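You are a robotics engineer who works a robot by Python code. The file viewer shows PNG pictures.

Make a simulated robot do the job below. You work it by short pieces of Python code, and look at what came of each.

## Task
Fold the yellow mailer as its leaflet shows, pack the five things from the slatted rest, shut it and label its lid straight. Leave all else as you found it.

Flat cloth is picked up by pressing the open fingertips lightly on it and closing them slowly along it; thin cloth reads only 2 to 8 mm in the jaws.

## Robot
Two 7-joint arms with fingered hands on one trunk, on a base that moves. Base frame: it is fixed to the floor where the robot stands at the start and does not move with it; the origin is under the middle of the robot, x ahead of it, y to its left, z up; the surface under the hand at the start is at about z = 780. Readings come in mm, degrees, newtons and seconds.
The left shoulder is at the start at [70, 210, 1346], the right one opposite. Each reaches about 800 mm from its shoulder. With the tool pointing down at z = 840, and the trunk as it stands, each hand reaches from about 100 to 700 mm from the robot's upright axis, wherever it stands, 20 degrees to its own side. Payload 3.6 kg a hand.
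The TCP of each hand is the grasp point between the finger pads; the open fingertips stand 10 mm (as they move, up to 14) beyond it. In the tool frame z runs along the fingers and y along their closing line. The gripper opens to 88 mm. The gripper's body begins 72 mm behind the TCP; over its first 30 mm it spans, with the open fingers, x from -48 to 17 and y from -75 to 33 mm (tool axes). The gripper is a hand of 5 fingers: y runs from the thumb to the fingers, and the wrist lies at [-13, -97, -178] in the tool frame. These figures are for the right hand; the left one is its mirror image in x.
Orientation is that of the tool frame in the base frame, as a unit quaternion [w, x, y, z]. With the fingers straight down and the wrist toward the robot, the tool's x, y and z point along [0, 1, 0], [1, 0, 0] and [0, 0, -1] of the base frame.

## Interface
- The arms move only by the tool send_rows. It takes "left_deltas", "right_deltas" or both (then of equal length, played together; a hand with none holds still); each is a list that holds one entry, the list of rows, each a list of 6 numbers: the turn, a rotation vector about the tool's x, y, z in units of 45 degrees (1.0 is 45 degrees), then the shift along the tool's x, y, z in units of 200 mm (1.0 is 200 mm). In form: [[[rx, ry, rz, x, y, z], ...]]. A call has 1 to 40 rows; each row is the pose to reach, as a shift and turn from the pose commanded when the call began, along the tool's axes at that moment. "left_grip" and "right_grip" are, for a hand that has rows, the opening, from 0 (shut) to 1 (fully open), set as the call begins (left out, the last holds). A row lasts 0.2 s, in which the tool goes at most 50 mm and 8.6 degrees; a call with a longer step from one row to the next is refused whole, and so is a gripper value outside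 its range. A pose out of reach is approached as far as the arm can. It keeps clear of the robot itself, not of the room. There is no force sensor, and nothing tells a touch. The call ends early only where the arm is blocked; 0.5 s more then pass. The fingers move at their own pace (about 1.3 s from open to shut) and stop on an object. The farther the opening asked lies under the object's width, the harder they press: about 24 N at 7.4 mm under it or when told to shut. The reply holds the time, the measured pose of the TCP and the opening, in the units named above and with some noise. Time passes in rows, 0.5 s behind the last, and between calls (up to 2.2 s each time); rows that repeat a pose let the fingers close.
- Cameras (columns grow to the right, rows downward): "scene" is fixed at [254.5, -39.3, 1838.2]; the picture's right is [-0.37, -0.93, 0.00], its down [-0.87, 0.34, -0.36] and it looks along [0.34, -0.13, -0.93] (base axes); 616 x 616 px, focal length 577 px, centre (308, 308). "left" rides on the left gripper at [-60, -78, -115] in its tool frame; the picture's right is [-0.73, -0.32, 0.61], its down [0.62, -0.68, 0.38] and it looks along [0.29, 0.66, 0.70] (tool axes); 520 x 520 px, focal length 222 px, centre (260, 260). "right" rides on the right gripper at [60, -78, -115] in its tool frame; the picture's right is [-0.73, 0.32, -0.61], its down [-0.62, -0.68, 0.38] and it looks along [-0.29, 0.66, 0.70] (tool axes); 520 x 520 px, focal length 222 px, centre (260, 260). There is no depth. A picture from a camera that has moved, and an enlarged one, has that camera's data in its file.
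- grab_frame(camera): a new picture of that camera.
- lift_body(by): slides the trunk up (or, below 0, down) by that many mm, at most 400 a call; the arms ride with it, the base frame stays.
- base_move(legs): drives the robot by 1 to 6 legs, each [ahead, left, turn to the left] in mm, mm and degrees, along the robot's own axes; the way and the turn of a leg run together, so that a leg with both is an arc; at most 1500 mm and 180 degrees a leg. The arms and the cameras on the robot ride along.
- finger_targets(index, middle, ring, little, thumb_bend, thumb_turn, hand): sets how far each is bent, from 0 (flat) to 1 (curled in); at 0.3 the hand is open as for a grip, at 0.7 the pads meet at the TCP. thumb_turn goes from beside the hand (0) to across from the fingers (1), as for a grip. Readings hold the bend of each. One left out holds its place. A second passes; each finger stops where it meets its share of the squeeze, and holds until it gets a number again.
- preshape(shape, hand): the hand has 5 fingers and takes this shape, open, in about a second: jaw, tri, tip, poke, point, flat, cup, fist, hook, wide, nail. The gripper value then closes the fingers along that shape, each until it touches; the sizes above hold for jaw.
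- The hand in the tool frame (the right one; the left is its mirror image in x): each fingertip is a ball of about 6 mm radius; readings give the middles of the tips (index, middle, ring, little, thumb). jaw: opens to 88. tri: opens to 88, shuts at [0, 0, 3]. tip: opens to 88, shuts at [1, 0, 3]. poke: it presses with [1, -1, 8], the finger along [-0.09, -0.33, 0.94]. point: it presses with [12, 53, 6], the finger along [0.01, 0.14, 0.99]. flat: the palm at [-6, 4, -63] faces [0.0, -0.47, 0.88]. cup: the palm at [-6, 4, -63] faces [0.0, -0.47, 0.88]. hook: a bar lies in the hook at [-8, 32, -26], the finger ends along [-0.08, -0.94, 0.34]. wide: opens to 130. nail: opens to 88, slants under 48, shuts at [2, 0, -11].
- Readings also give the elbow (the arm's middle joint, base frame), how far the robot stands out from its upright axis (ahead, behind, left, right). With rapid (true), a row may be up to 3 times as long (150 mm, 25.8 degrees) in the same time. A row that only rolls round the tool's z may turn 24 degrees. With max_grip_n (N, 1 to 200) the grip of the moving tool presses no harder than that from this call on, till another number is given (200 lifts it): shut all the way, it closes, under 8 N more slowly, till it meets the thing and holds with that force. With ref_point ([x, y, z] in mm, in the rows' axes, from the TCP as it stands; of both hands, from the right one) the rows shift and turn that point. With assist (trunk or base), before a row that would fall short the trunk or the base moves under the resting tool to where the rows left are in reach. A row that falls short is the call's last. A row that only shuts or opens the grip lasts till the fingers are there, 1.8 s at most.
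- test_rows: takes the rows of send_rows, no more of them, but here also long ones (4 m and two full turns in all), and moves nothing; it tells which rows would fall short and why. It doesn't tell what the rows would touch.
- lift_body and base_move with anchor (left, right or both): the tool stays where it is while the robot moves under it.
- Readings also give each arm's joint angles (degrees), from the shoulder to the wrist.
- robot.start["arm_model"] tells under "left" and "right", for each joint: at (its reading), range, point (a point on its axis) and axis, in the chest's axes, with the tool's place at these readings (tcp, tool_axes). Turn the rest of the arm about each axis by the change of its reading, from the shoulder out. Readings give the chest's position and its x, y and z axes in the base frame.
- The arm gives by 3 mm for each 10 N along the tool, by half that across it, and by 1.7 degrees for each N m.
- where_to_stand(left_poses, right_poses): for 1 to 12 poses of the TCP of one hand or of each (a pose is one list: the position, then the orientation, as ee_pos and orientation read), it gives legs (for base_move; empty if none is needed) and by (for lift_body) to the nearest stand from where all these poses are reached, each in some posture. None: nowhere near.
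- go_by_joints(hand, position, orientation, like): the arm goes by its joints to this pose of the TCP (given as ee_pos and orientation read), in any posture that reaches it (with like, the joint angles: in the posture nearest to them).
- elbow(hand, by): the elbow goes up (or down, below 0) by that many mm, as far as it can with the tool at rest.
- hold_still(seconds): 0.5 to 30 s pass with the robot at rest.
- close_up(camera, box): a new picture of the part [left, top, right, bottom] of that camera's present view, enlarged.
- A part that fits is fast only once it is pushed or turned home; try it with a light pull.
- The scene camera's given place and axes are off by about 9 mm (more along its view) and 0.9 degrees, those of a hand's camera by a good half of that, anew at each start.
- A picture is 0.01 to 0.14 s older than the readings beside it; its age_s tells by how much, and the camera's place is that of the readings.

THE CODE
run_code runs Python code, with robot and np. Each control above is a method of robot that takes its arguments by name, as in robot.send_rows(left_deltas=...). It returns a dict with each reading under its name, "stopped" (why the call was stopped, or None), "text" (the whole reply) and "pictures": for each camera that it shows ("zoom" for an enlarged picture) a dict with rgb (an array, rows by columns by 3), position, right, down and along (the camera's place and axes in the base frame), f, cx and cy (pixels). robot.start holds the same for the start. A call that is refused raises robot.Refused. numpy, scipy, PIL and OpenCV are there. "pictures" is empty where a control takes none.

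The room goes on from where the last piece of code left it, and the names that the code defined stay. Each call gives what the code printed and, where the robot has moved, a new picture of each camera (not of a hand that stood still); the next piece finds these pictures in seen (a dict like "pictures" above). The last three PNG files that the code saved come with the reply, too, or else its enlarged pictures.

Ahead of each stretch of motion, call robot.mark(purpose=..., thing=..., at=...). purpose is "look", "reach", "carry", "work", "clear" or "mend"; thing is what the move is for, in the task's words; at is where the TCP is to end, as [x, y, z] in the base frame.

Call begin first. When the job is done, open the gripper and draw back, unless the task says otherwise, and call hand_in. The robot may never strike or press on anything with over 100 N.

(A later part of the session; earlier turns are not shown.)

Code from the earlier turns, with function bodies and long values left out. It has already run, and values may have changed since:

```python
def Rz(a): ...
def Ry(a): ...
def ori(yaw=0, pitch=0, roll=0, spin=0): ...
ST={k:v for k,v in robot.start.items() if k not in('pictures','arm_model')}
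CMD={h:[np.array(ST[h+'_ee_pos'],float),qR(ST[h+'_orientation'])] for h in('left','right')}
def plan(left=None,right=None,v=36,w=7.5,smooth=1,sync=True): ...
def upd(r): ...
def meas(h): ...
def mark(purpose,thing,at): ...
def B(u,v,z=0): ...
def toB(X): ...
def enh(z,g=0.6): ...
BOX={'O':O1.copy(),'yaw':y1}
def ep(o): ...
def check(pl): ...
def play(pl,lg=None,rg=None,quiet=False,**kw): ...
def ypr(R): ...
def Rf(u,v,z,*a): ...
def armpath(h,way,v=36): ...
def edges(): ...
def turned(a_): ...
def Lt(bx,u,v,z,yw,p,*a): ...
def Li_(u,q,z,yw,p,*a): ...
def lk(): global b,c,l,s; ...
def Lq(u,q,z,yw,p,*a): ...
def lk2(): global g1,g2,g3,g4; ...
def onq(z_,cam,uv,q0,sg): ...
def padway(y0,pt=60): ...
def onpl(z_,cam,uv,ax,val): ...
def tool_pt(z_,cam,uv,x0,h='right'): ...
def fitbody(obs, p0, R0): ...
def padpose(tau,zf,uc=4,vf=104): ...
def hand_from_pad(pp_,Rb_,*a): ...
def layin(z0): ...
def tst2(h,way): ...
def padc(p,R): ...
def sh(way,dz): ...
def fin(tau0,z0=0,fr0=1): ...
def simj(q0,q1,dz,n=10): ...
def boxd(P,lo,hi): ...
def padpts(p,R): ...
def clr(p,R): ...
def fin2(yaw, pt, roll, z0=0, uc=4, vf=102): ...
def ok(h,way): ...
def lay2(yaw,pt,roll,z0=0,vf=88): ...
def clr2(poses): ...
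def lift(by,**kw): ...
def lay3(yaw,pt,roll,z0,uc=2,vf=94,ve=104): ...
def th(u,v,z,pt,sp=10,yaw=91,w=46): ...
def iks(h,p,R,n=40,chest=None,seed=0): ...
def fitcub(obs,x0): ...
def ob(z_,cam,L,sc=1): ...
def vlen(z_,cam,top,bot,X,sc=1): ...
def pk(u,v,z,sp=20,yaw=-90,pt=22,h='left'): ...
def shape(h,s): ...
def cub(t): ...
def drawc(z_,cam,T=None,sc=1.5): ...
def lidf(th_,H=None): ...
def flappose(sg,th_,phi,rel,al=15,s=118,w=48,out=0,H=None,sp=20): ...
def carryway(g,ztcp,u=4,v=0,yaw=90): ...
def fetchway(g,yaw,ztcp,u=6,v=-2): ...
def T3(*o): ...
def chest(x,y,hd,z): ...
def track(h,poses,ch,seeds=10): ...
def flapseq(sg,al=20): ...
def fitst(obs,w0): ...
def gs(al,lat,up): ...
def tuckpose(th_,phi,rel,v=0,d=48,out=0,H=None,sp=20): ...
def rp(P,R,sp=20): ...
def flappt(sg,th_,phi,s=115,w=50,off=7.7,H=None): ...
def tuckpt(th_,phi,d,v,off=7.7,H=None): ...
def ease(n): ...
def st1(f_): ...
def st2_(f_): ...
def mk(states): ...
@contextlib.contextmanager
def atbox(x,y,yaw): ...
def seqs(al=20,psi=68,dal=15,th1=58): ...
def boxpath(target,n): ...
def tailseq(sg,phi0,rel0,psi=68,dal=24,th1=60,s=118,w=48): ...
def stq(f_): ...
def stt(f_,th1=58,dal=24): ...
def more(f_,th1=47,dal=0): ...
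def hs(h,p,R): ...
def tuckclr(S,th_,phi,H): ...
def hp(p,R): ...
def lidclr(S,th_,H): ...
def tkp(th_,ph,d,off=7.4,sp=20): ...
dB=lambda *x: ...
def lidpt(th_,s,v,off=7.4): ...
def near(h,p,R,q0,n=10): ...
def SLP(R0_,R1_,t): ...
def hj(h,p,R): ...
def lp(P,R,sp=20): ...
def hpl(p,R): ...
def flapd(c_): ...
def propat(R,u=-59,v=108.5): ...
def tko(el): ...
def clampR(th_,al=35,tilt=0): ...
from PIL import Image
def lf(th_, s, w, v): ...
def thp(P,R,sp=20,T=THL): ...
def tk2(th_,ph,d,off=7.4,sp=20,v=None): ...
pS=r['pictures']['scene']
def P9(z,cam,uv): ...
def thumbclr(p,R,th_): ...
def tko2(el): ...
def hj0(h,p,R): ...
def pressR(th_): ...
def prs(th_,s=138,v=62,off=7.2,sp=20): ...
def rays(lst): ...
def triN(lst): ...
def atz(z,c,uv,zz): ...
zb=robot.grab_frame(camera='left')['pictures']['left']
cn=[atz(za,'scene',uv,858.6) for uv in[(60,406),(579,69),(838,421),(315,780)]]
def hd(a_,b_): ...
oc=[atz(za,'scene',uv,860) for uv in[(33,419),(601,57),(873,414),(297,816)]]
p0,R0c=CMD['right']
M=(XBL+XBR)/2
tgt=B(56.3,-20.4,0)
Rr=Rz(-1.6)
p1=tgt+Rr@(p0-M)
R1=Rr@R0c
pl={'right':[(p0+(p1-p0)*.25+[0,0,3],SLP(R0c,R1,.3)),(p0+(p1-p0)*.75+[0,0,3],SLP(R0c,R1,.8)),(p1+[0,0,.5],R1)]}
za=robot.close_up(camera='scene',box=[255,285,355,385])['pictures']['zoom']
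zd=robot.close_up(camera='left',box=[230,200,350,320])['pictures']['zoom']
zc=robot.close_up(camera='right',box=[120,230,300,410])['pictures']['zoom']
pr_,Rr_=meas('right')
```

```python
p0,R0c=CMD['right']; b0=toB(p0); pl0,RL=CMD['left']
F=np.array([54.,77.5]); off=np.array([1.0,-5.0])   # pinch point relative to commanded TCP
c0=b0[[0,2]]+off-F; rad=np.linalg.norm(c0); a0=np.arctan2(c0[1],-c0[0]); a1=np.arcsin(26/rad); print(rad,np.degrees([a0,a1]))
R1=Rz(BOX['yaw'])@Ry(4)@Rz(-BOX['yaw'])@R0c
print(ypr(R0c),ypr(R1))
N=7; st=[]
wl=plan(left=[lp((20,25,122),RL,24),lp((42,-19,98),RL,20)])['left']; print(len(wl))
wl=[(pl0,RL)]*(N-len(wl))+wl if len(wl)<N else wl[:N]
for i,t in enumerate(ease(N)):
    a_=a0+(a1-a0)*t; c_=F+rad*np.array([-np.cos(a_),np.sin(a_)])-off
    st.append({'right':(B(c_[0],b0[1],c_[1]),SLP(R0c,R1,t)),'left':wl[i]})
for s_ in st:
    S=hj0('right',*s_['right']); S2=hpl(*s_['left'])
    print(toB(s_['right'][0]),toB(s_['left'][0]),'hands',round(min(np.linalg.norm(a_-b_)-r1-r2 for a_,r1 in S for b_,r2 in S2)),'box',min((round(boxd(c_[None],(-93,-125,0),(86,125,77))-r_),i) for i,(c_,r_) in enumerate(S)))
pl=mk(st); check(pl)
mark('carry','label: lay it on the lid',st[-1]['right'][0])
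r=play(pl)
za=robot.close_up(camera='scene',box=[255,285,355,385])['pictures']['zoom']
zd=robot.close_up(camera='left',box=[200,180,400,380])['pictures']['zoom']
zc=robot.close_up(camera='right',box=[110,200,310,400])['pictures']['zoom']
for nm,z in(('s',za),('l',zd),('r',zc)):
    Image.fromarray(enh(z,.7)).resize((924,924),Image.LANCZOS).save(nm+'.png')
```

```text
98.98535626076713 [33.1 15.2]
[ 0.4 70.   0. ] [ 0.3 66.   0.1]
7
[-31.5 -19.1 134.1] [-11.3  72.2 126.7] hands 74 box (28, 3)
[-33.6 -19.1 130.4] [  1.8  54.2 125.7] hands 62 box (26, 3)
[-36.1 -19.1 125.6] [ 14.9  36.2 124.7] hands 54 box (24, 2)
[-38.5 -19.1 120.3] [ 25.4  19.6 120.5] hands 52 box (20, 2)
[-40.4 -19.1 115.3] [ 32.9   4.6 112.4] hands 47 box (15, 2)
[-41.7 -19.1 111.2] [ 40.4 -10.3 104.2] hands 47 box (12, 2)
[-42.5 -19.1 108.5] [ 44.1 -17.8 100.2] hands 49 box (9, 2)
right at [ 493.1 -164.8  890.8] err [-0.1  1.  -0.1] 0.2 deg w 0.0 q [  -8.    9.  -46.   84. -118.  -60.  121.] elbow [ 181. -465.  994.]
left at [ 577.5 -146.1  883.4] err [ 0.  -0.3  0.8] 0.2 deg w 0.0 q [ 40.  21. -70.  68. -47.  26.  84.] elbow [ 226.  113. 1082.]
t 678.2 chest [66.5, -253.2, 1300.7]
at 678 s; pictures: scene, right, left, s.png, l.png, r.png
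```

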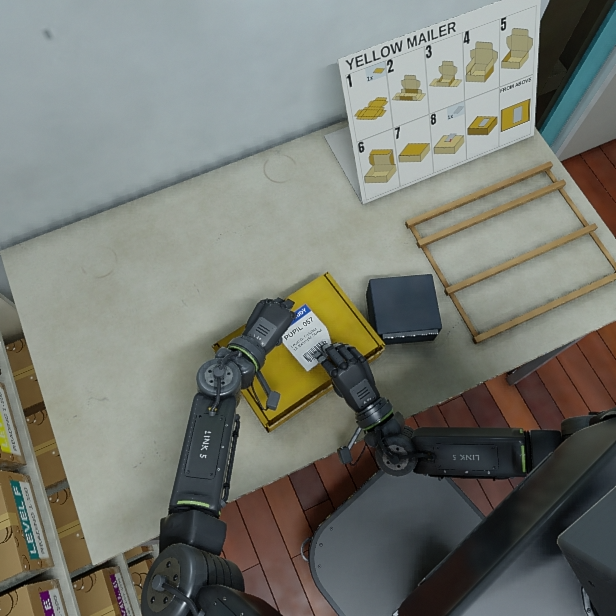

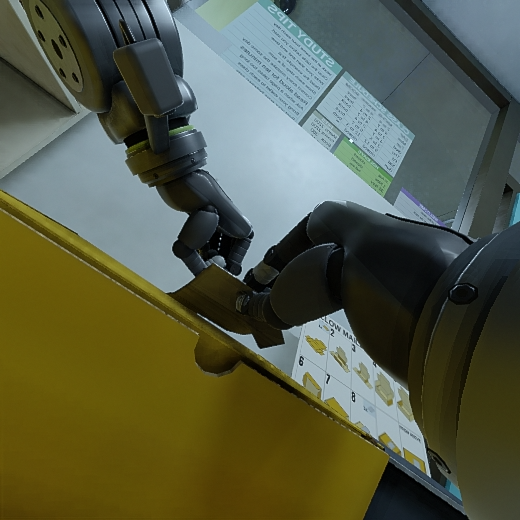

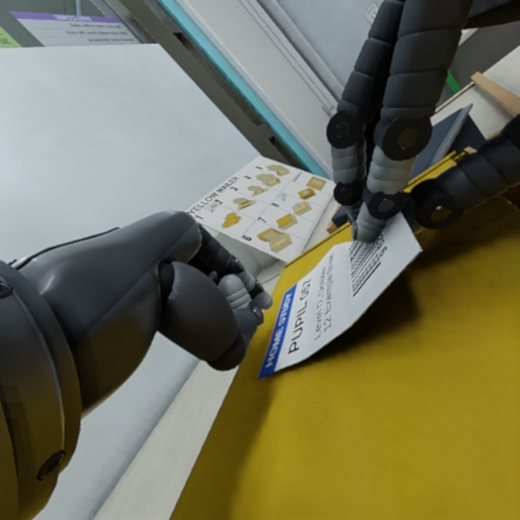

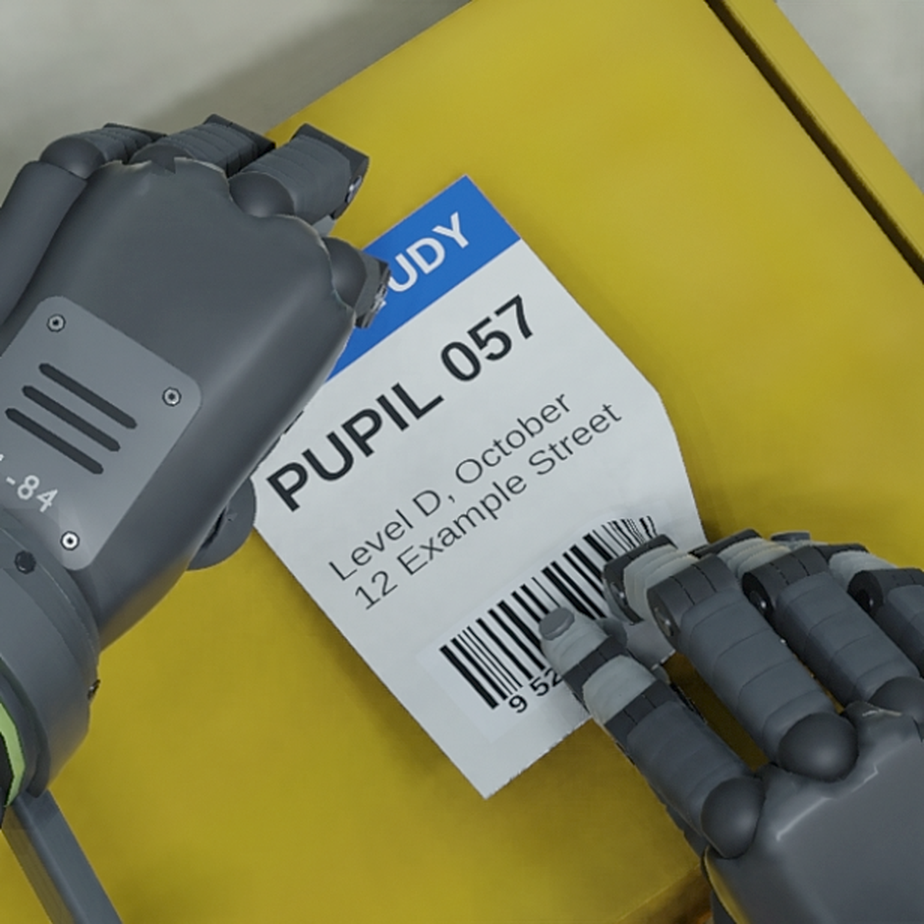

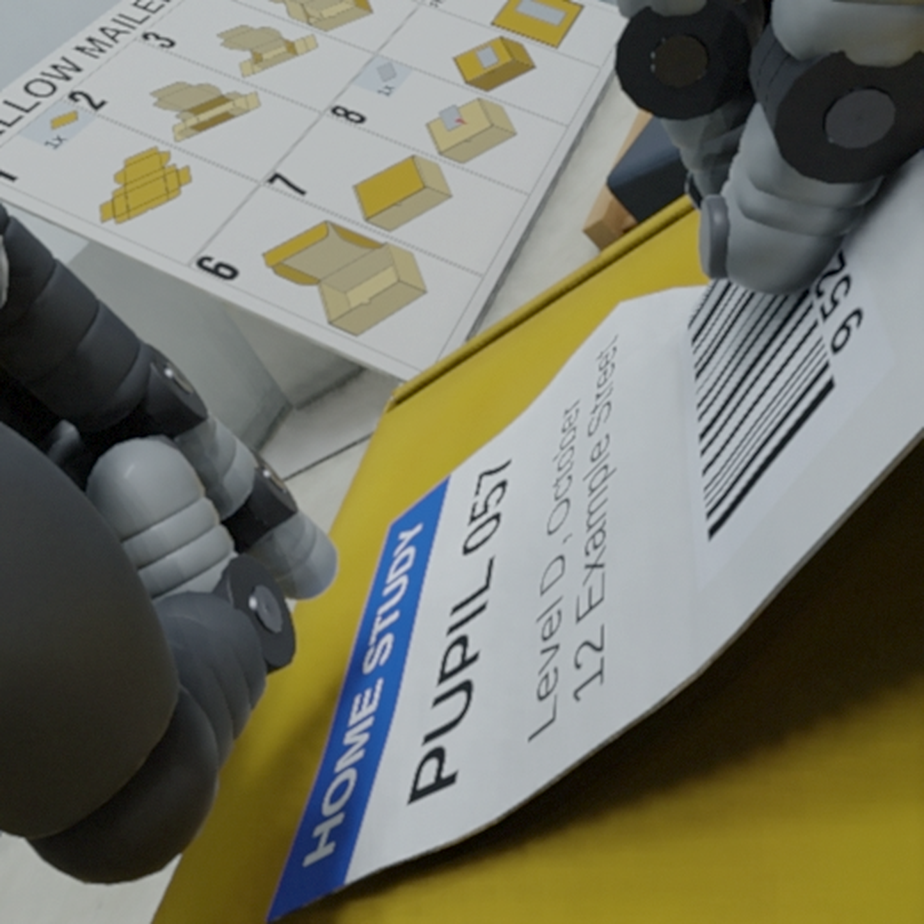

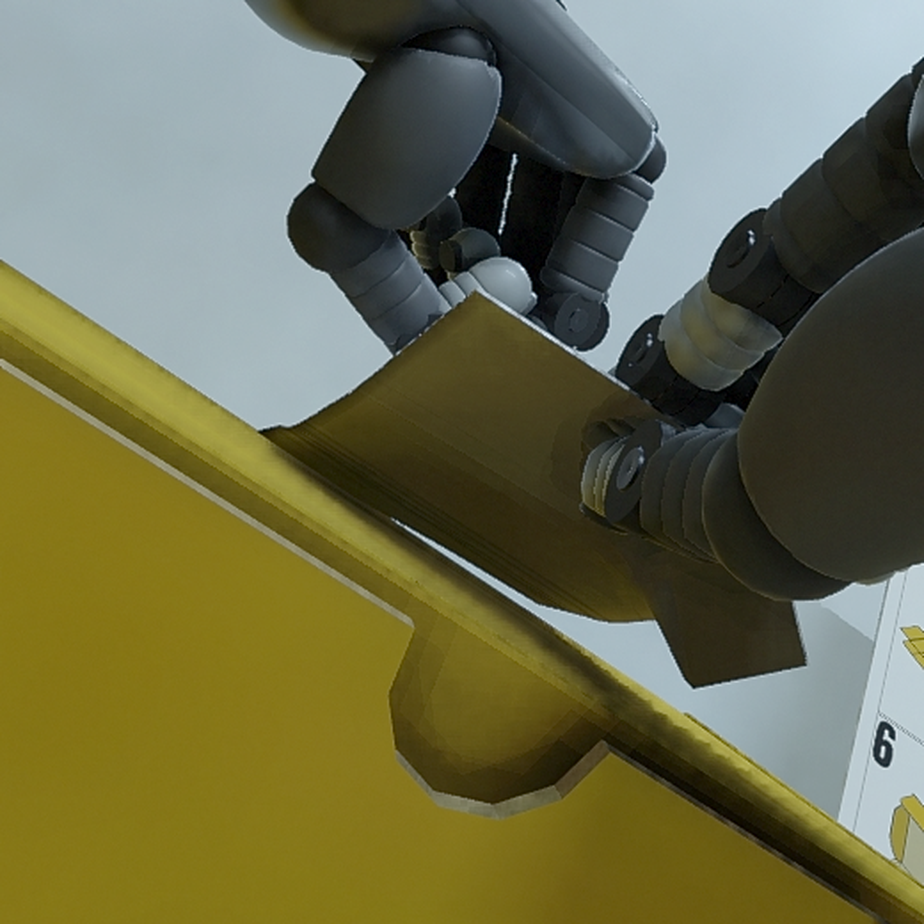

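```python
zf=robot.close_up(camera='left',box=[230,200,430,400])['pictures']['zoom']
Image.fromarray(enh(zf,.7)).resize((924,924),Image.LANCZOS).save('l.png')
for nm,l in(('BR',[(za,'scene',(468,176)),(zd,'left',(390,527))]),('FL',[(za,'scene',(487,799)),(zc,'right',(477,291))]),('bandR',[(za,'scene',(521,240)),(zd,'left',(448,476))]),('kink',[(za,'scene',(656,392)),(zd,'left',(620,301))]),('P',[(za,'scene',(293,511)),(zd,'left',(410,802))])):
    X,e=triN(l); print(nm,toB(X),e)
for zz in (77,78): print(zz,'BL from left cam',toB(atz(zd,'left',(268,921),782.4+zz)),'BR',toB(atz(zd,'left',(390,527),782.4+zz)),'hinge',toB(atz(zd,'left',(155,920),782.4+zz)),toB(atz(zd,'left',(388,410),782.4+zz)))
a1_,a2_=[atz(za,'scene',uv,860.4) for uv in[(368,246),(468,176)]]; print('far edge',toB(a1_),toB(a2_),hd(a2_,a1_)-90)
a1_,a2_=[atz(za,'scene',uv,861.4) for uv in[(328,375),(521,240)]]; print('band edge',toB(a1_),toB(a2_),hd(a2_,a1_)-90)
```

```text
BR [ 55.4 -55.9  79.8] [0.4, 0.4]
FL [-54.8  16.8 109.6] [0.1, 0.1]
bandR [ 37.7 -56.   83. ] [0.3, 0.3]
kink [ -5.5 -57.1  93.2] [0.7, 0.7]
P [18.2 12.8 85.6] [1.6, 1.6]
77 BL from left cam [52.5 17.5 77. ] BR [ 60.  -61.6  77. ] hinge [82.7 13.2 77. ] [  81.6 -116.    77. ]
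78 BL from left cam [50.8 18.4 78. ] BR [ 58.3 -59.6  78. ] hinge [80.6 14.1 78. ] [  79.5 -113.3   78. ]
far edge [ 55.5 -31.8  78. ] [ 56.3 -56.1  78. ] 14.438983586356855
band edge [ 37.8 -10.3  79. ] [ 39.2 -56.7  79. ] 14.222510661720904
at 678 s; pictures: l.png
```

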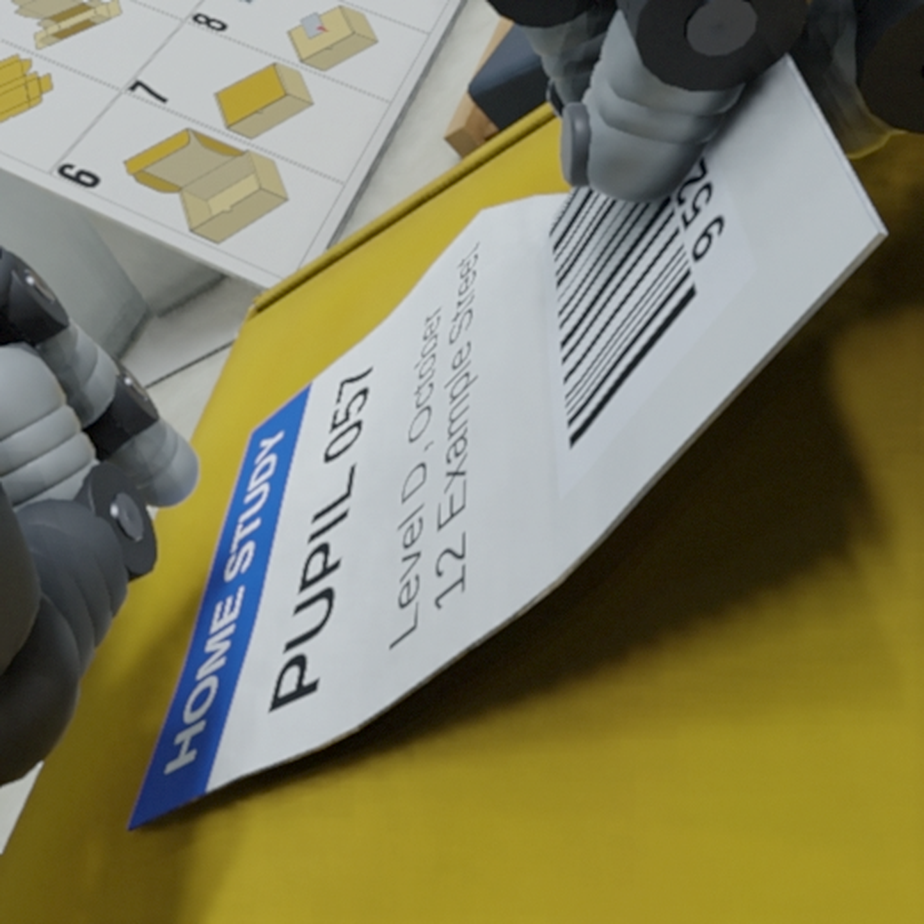

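```python
p0,R0c=CMD['right']; C_=B(10,-19.5,100); Rr=Rz(-1.2)
p1=C_+Rr@(p0-C_)+dB(0,-1.2,0); R1=Rr@R0c
st=[{'right':(p1+dB(0,0,dz),R1),'left':lp((43,-19.5,z_),RL)[:2]} for dz,z_ in((-.5,95),(-1.5,90),(-2.5,85),(-3,81),(-3,78))]
pl=mk(st); check(pl)
mark('work','label: press its far end onto the lid',st[-1]['left'][0])
r=play(pl)
pl_,Rl_=meas('left'); print(ST['left_fingertips'][0],toB(pl_+Rl_@ST['left_fingertips'][0]))
za=robot.close_up(camera='scene',box=[255,285,355,385])['pictures']['zoom']
zd=robot.close_up(camera='left',box=[200,150,420,370])['pictures']['zoom']
zc=robot.close_up(camera='right',box=[110,200,310,400])['pictures']['zoom']
for nm,z in(('s',za),('l',zd),('r',zc)):
    Image.fromarray(enh(z,.7)).resize((924,924),Image.LANCZOS).save(nm+'.png')
```

```text
right at [ 492.8 -165.8  887.5] err [-0.4  0.1 -0.4] 0.1 deg w 0.0 q [  -8.    8.  -45.   82. -118.  -61.  121.] elbow [ 181. -457.  996.]
left at [ 576.7 -146.7  865.4] err [-1.8 -0.6  2.8] 0.4 deg w 0.0 q [ 38.  19. -68.  62. -46.  29.  79.] elbow [ 231.   97. 1077.]
t 679.5 chest [64.8, -253.3, 1302.1]
[-1.8, 1.6, 2.2] [ 42.5 -21.5  82.1]
at 680 s; pictures: scene, left, s.png, l.png, r.png
```

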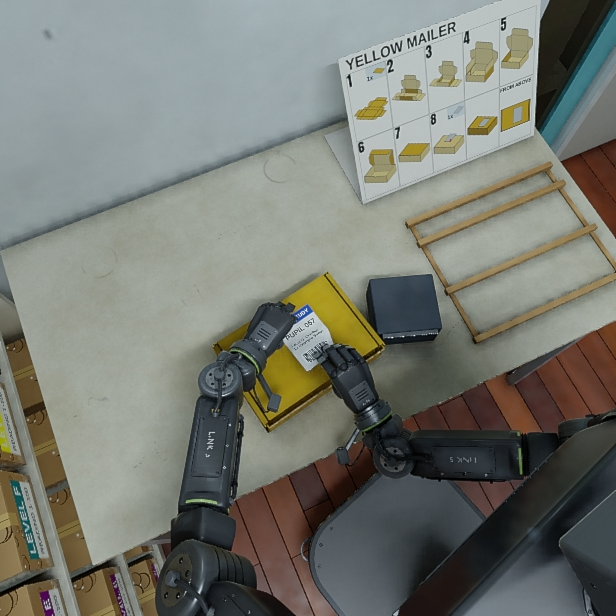

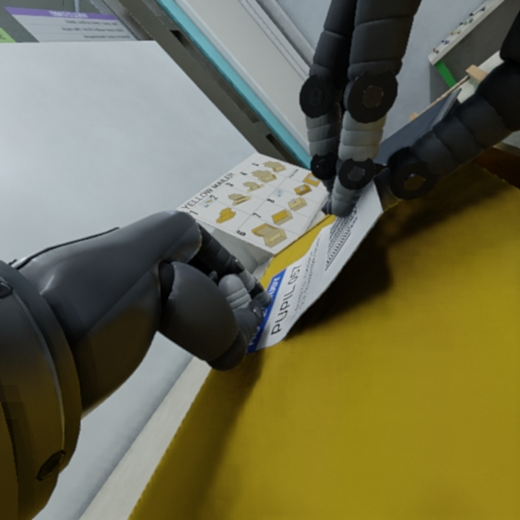

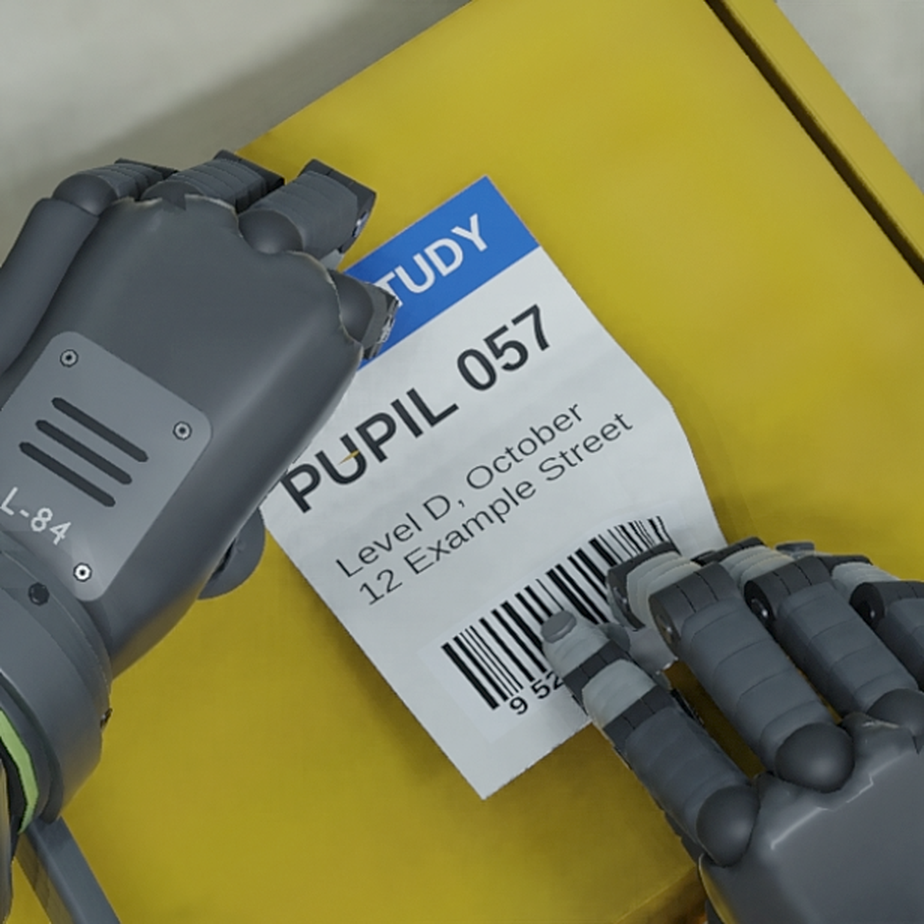

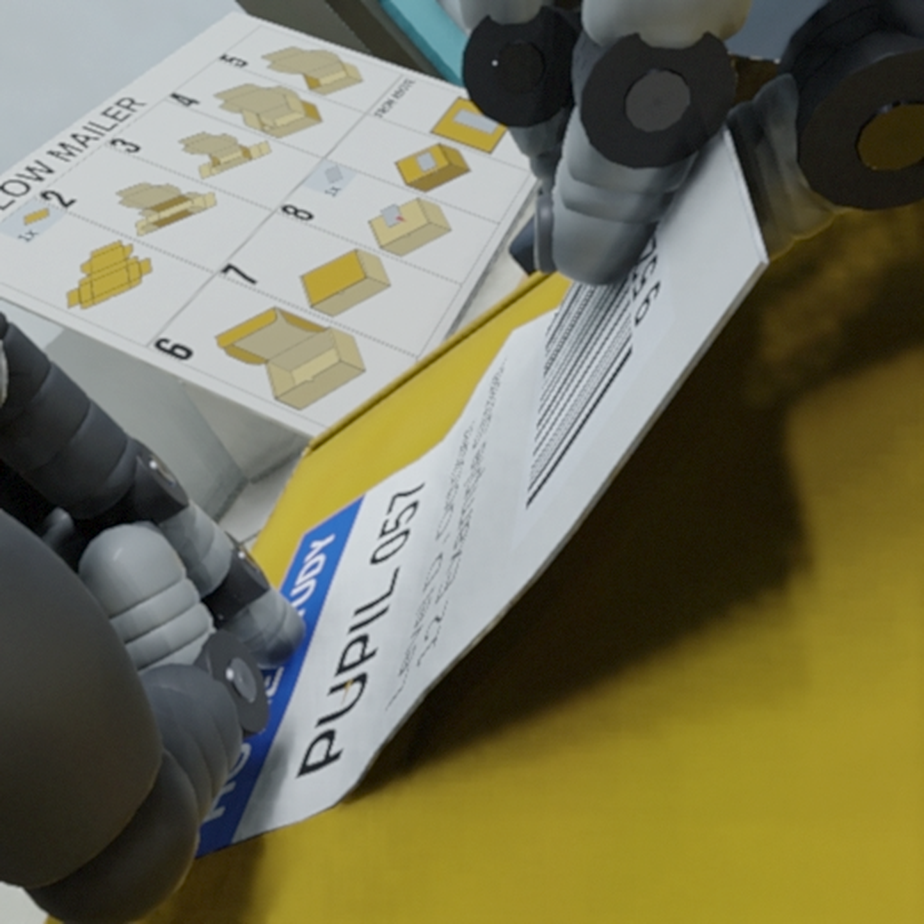

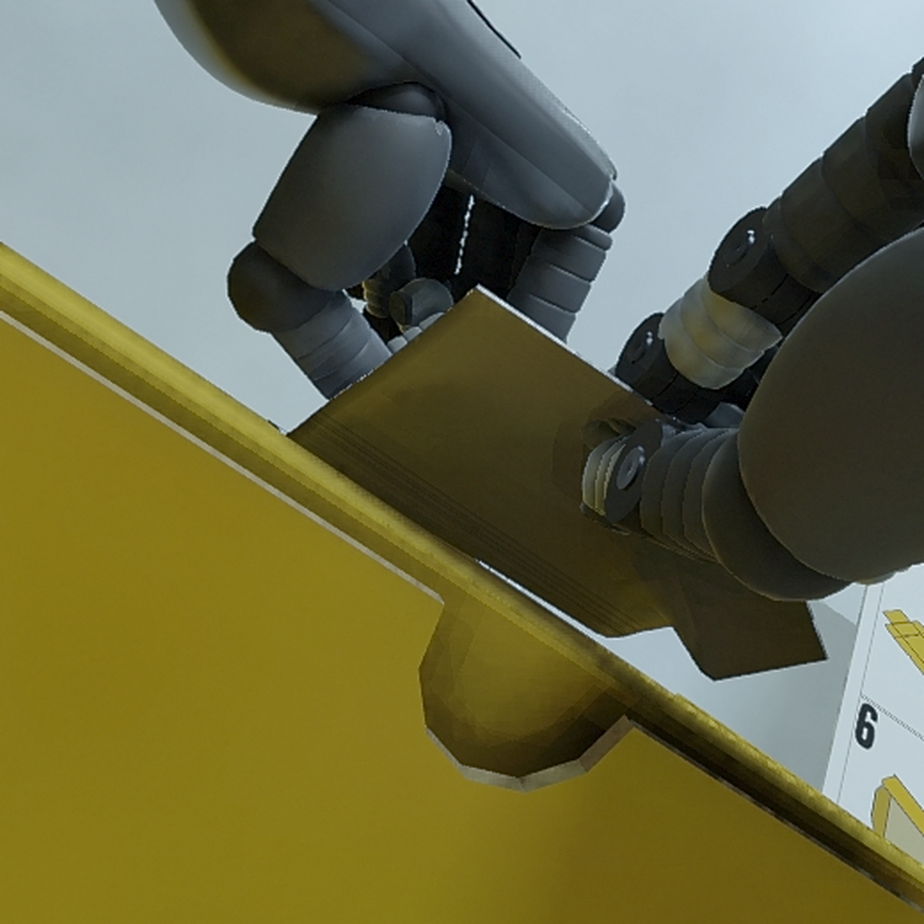

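```python
p0,R0c=CMD['right']
pl={'right':[(p0+dB(du,0,dz),R0c) for du,dz in((0,1),(-1,2),(-5,2.5),(-14,3),(-26,4),(-38,7),(-46,10))]}
check(pl)
mark('clear','label',pl['right'][-1][0])
r=play(pl,rg=0.16)
za=robot.close_up(camera='scene',box=[255,285,355,385])['pictures']['zoom']
zd=robot.close_up(camera='left',box=[210,150,460,400])['pictures']['zoom']
zc=robot.close_up(camera='right',box=[120,220,300,400])['pictures']['zoom']
for nm,z in(('s',za),('l',zd),('r',zc)):
    Image.fromarray(enh(z,.7)).resize((924,924),Image.LANCZOS).save(nm+'.png')
```

```text
right at [ 447.4 -175.3  898.7] err [-0.9  0.5  0.8] 0.1 deg w 15.9 q [ -14.   10.  -48.   88. -119.  -63.  118.] elbow [ 154. -476. 1000.]
t 682.4 chest [64.5, -253.5, 1302.0]
at 682 s; pictures: scene, right, s.png, l.png, r.png
```

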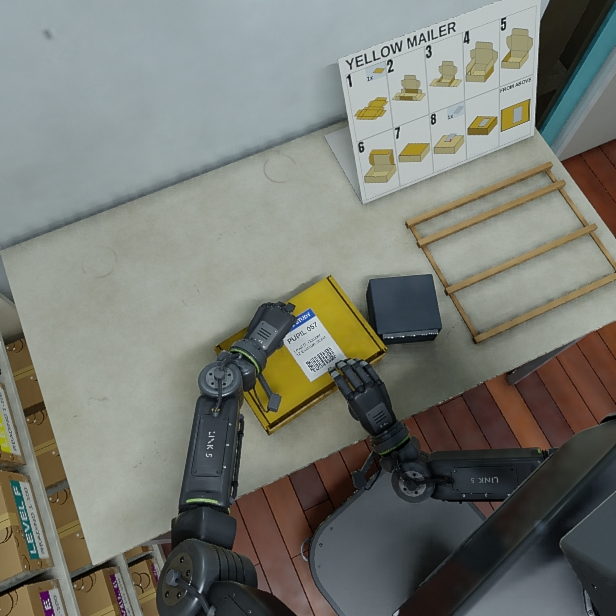

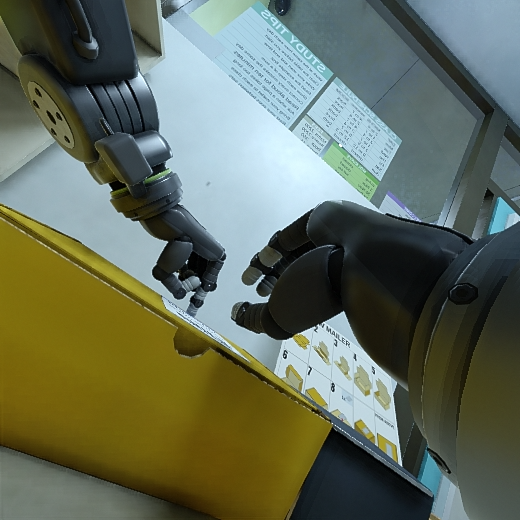

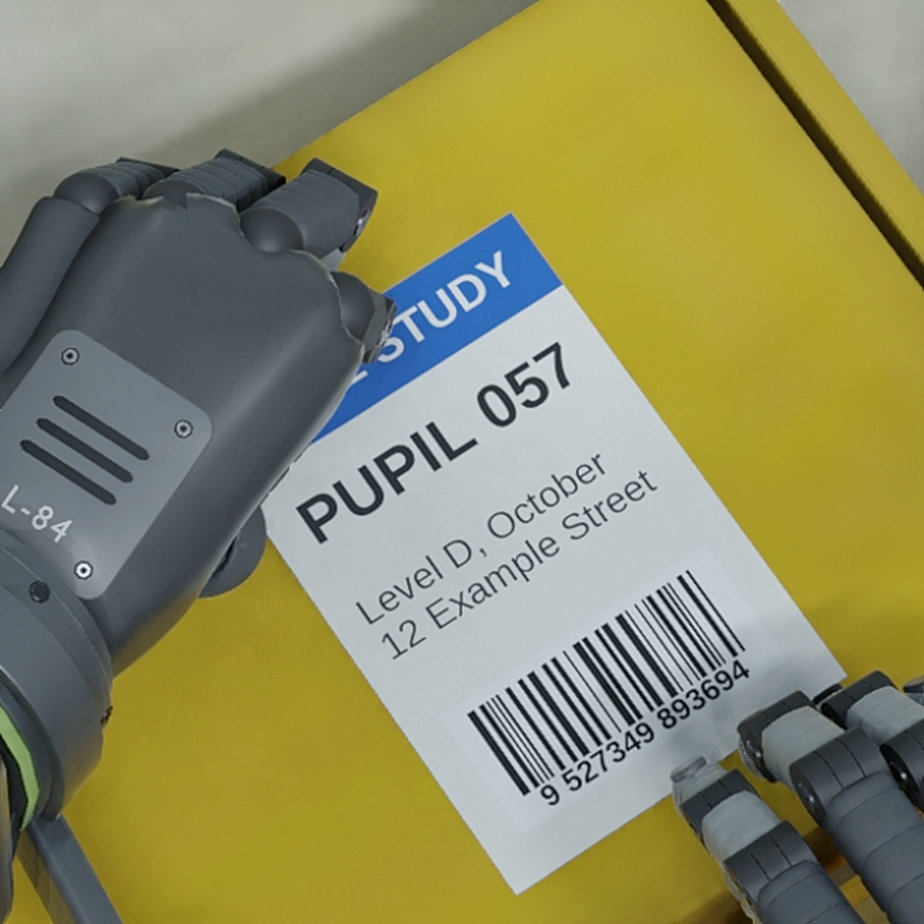

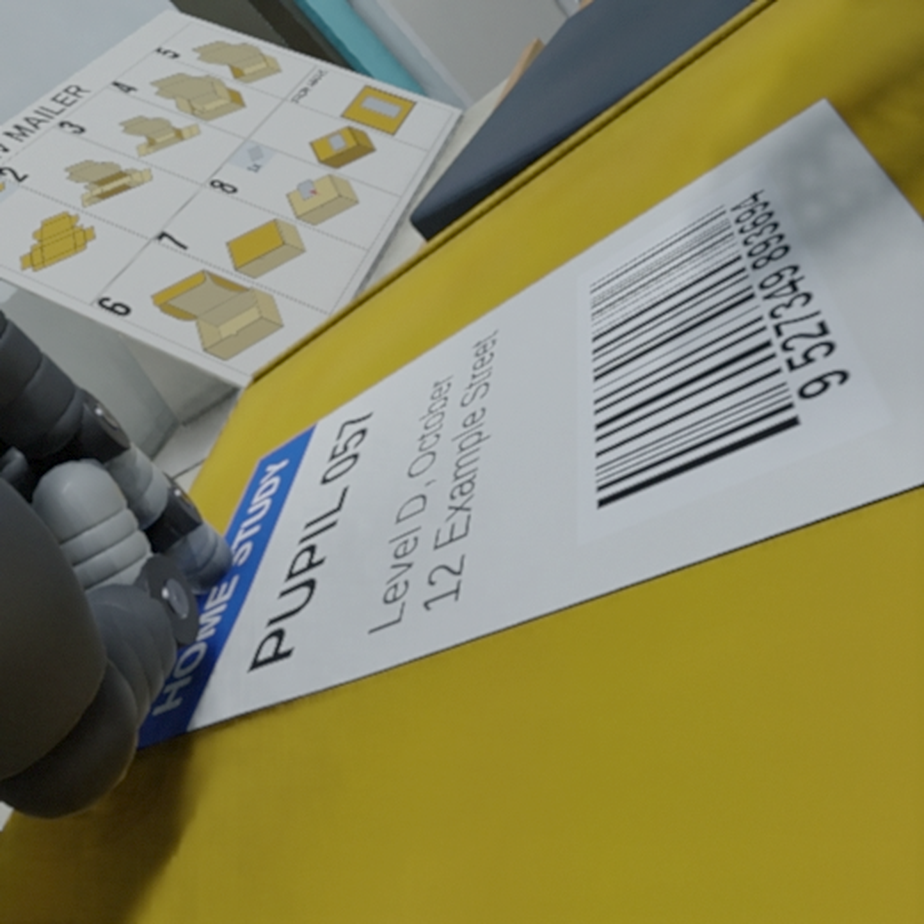

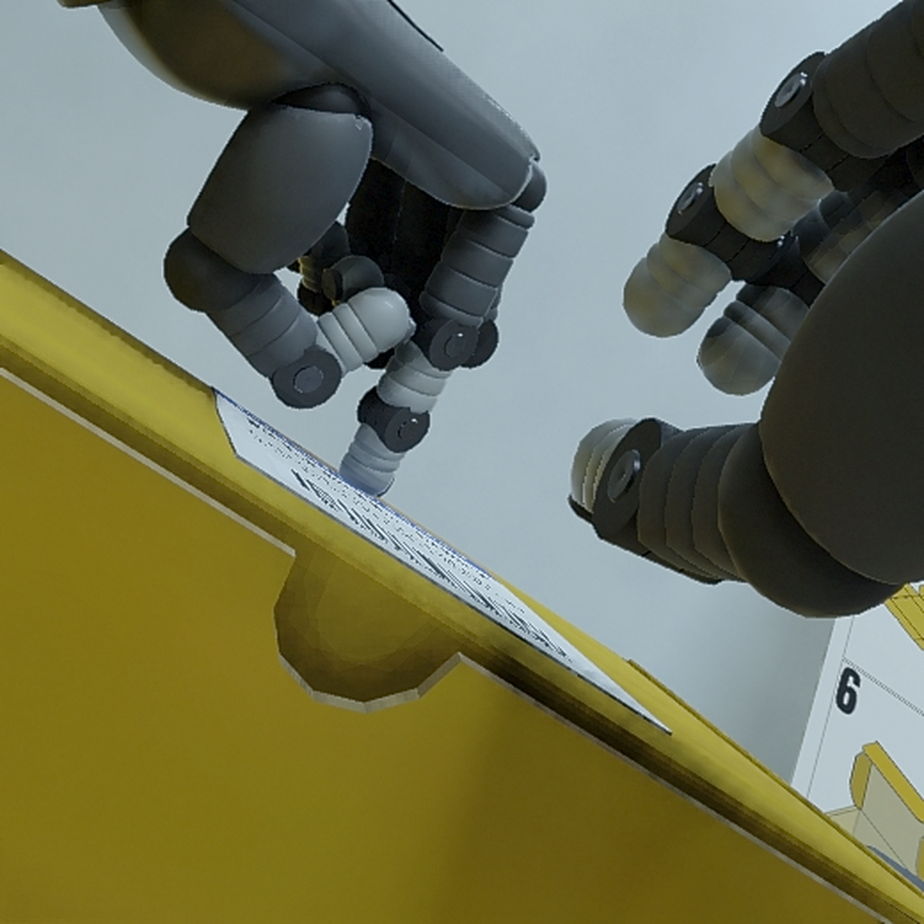

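```python
ze=robot.close_up(camera='left',box=[240,280,340,380])['pictures']['zoom']
zg=robot.close_up(camera='left',box=[400,220,500,320])['pictures']['zoom']
zh=robot.close_up(camera='right',box=[155,280,255,380])['pictures']['zoom']
for nm,z in(('s',ze),('l',zg),('r',zh)):
    Image.fromarray(enh(z,.8)).resize((924,924),Image.LANCZOS).save(nm+'.png')
P_=lambda uv: atz(za,'scene',uv,859)
print('label right edge',hd(P_((846,679)),P_((513,212))),'left edge',hd(P_((517,894)),P_((266,530))),'far',hd(P_((513,212)),P_((385,293)))-90,'band',hd(P_((564,284)),P_((311,443)))-90)
print('hinge',hd(P_((535,0)),P_((274,166)))-90,'lid right edge',hd(P_((924,292)),P_((705,0))))
print(toB(np.array([P_(uv) for uv in[(513,212),(846,679),(517,894),(535,0),(274,166),(924,292),(705,0)]])))
```

```text
label right edge 11.200213965643627 left edge 11.546869020043612 far 11.582393964582067 band 11.205770159037385
hinge 12.092012697561714 lid right edge 11.650964955039814
[[  45.6  -59.3   76.6]
 [ -67.7  -56.8   76.6]
 [ -66.    18.    76.6]
 [  79.8  -88.6   76.6]
 [  80.2  -26.4   76.6]
 [ -13.7 -115.1   76.6]
 [  60.5 -116.2   76.6]]
at 682 s; pictures: s.png, l.png, r.png
```

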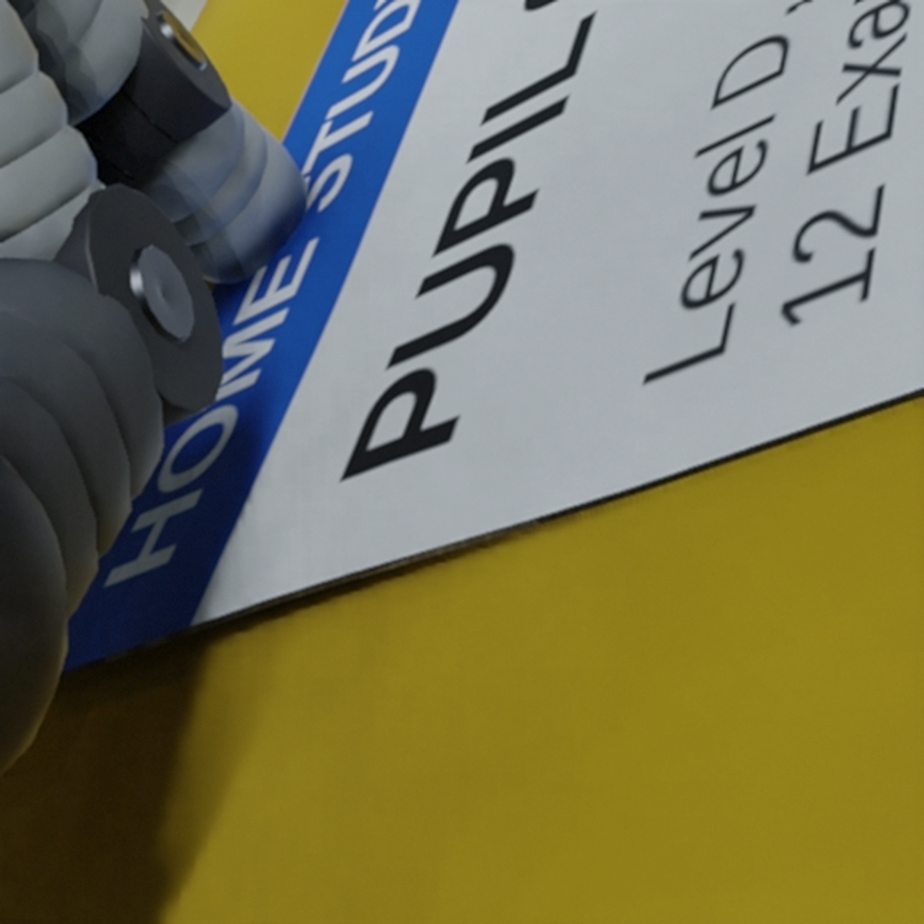

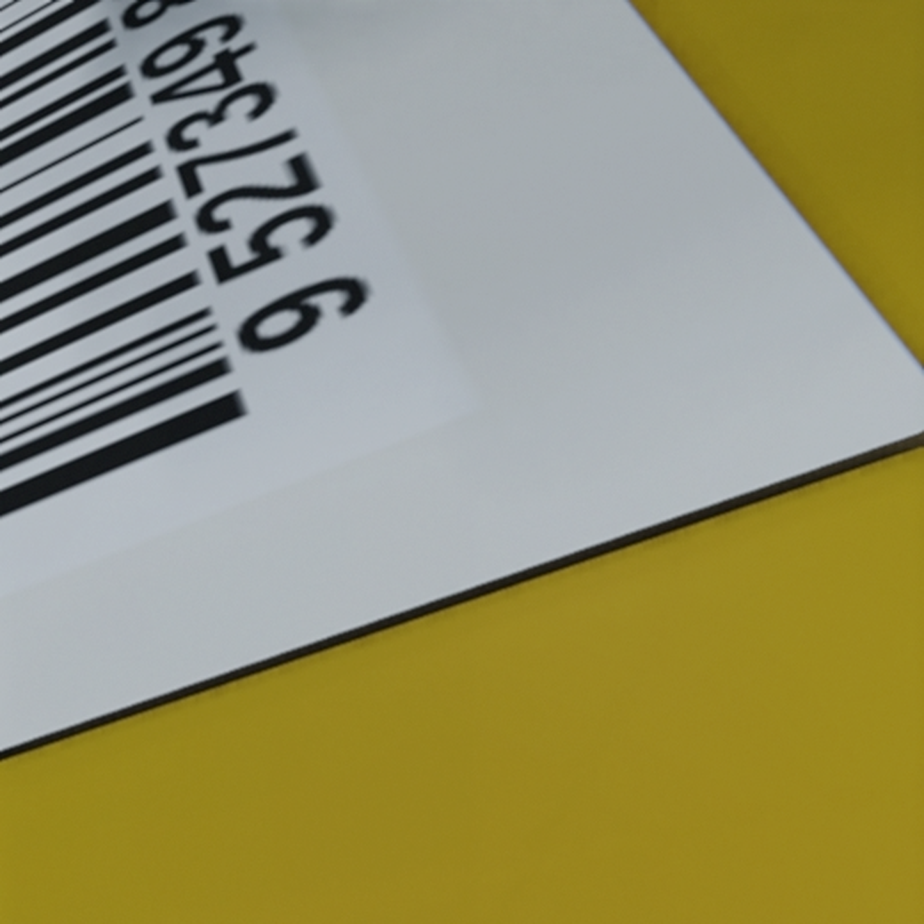

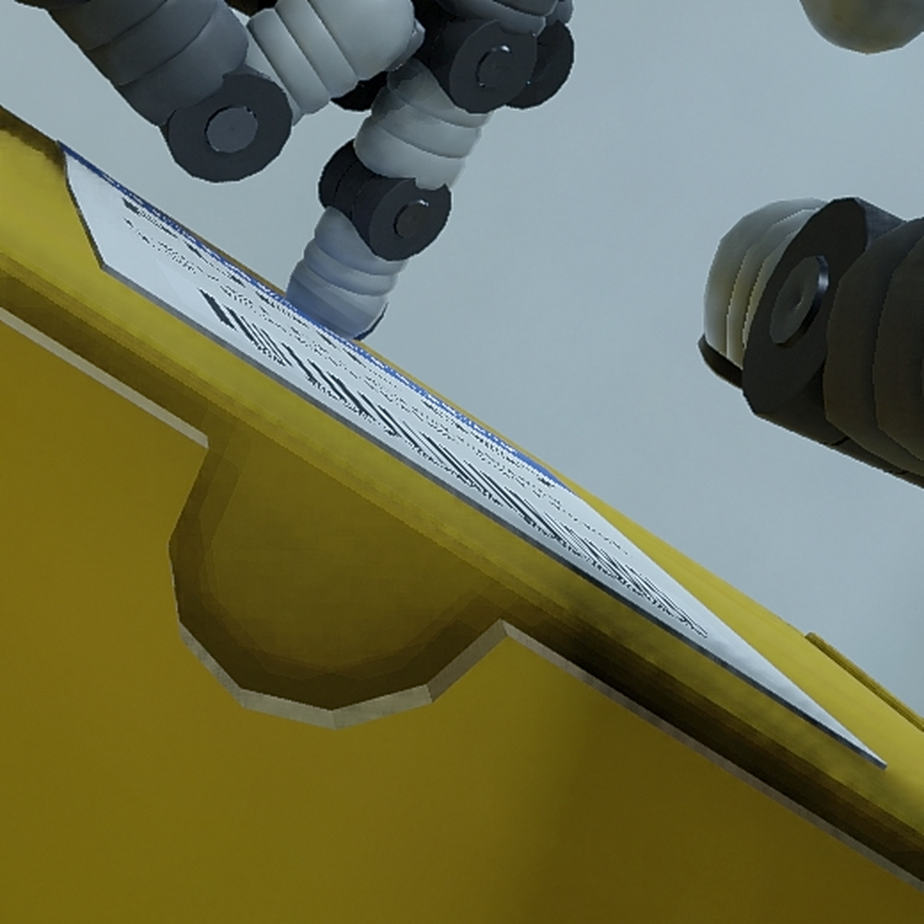

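```python
LC=B(-10.2,-20.6,0); LY=11.35
def Lp(a_,b_,z_): return LC+Rz(LY)@np.array([a_,b_,z_],float)
Rp=ori(LY,35)
wl=[lp((42,-19,104),RL,13),lp((25,60,150),RL,42),lp((-10,170,190),RL,42)]
wr=[((CMD['right'][0]*.6+Lp(40,-10,116)*.4)+[0,0,6],SLP(CMD['right'][1],Rp,.45),22),(Lp(40,-10,114),Rp,24)]
pl=plan(left=wl,right=wr); check(pl)
for (p,R),(p2,R2) in zip(pl['left'],pl['right']):
    S=hpl(p,R); S2=hj('right',p2,R2); S3=hj0('right',p2,R2)
    print(toB(p),toB(p2),round(min(np.linalg.norm(a_-b_)-r1-r2 for a_,r1 in S for b_,r2 in S2)),min((round(boxd(c_[None],(-101,-125,0),(80,125,78))-r_),i) for i,(c_,r_) in enumerate(S3)))
ap=armpath('left',wl); print([x[3].round(0) for x in ap[-1:]],[x[4].round(0) for x in ap[-1:]])
print(ok('right',wr+[(Lp(a_,b_,80),Rp) for a_,b_ in((45,-10),(45,28),(-52,28),(-52,-10))]))
Image.fromarray(pS['rgb'][:50,:50]).save('s.png')
```

```text
[ 44.9 -18.2  86. ] [-81.5 -19.9 116.4] 68 (21, 1)
[ 44.4 -17.9  97.5] [-67.5 -21.4 118.3] 67 (24, 1)
[ 42.1  -8.5 111.1] [-53.5 -22.8 120.1] 55 (27, 1)
[ 35.5  22.  129.3] [-39.2 -24.3 121.2] 58 (30, 0)
[ 28.5  53.9 147.6] [-24.  -25.9 119.8] 71 (29, 0)
[ 18.9  87.  161.6] [ -8.7 -27.4 118.2] 94 (27, 0)
[  8.2 120.7 173.8] [  6.6 -29.  116.5] 123 (26, 0)
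[ -2.5 154.4 186. ] [ 21.9 -30.6 114.8] 135 (24, 0)
[ -7.9 171.2 192.2] [ 29.6 -31.4 114. ] 141 (24, 0)
[array([ 117.,  233., 1156.])] [array([ 391.,  182., 1065.])]
OK
at 682 s; pictures: scene, s.png
```

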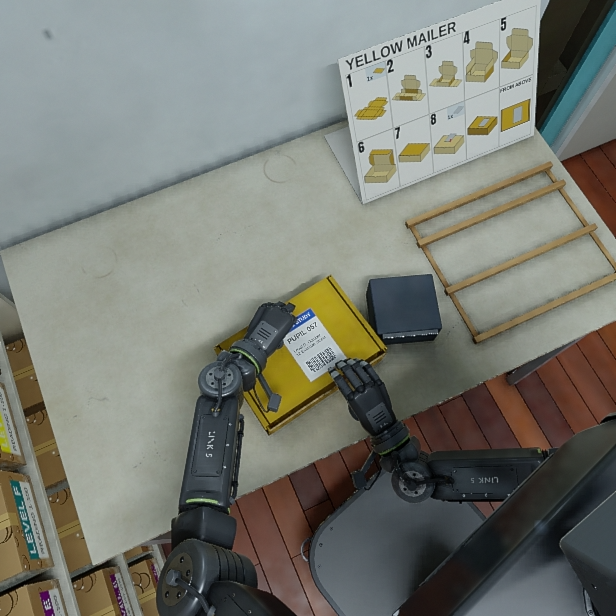

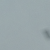

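```python
mark('reach','label: to press it down',wr[-1][0])
r=play(pl,max_grip_n=200)
r=upd(robot.finger_targets(index=.62,middle=.62,ring=.62,little=.5,thumb_bend=.25,thumb_turn=0.1,hand='right'))
print(r['stopped'],ST['right_fingertips'],ST['right_bend'])
pr_,Rr_=meas('right'); tp=(pr_+np.array(ST['right_fingertips'])@Rr_.T-LC)@Rz(LY); print(tp, pr_-CMD['right'][0])
zd=robot.close_up(camera='left',box=[230,180,490,440])['pictures']['zoom']
zc=robot.grab_frame(camera='right')['pictures']['right']
for nm,z in(('l',zd),('r',zc)):
    Image.fromarray(enh(z,.7)).resize((924,924),Image.LANCZOS).save(nm+'.png')
```

```text
left at [484.6  25.6 973.5] err [-1.3 -1.9 -1.1] 0.2 deg w 0.0 q [ 36.  55. -60.  93. -40.  37.  87.] elbow [ 113.  234. 1154.]
right at [ 566.2 -160.3  896.7] err [-0.   1.9  0.3] 0.1 deg w 15.9 q [  3.  12. -42. 100. -54. -53.  72.] elbow [ 242. -465. 1001.]
t 684.8 chest [67.1, -252.1, 1300.9]
None [[4.5, 15.4, 3.4], [-8.4, 14.9, 3.7], [-23.0, 14.7, 0.1], [-35.2, 30.4, -10.2], [80.1, -41.0, -40.0]] [0.62, 0.62, 0.62, 0.5, 0.34, 0.27]
[[ 54.8  -4.3 119.5]
 [ 54.6 -17.2 118.9]
 [ 52.4 -31.8 121.7]
 [ 59.3 -44.1 139.1]
 [-16.5  71.1 122.9]] [-0.   1.2 -0.6]
at 687 s; pictures: scene, right, left, l.png, r.png
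```

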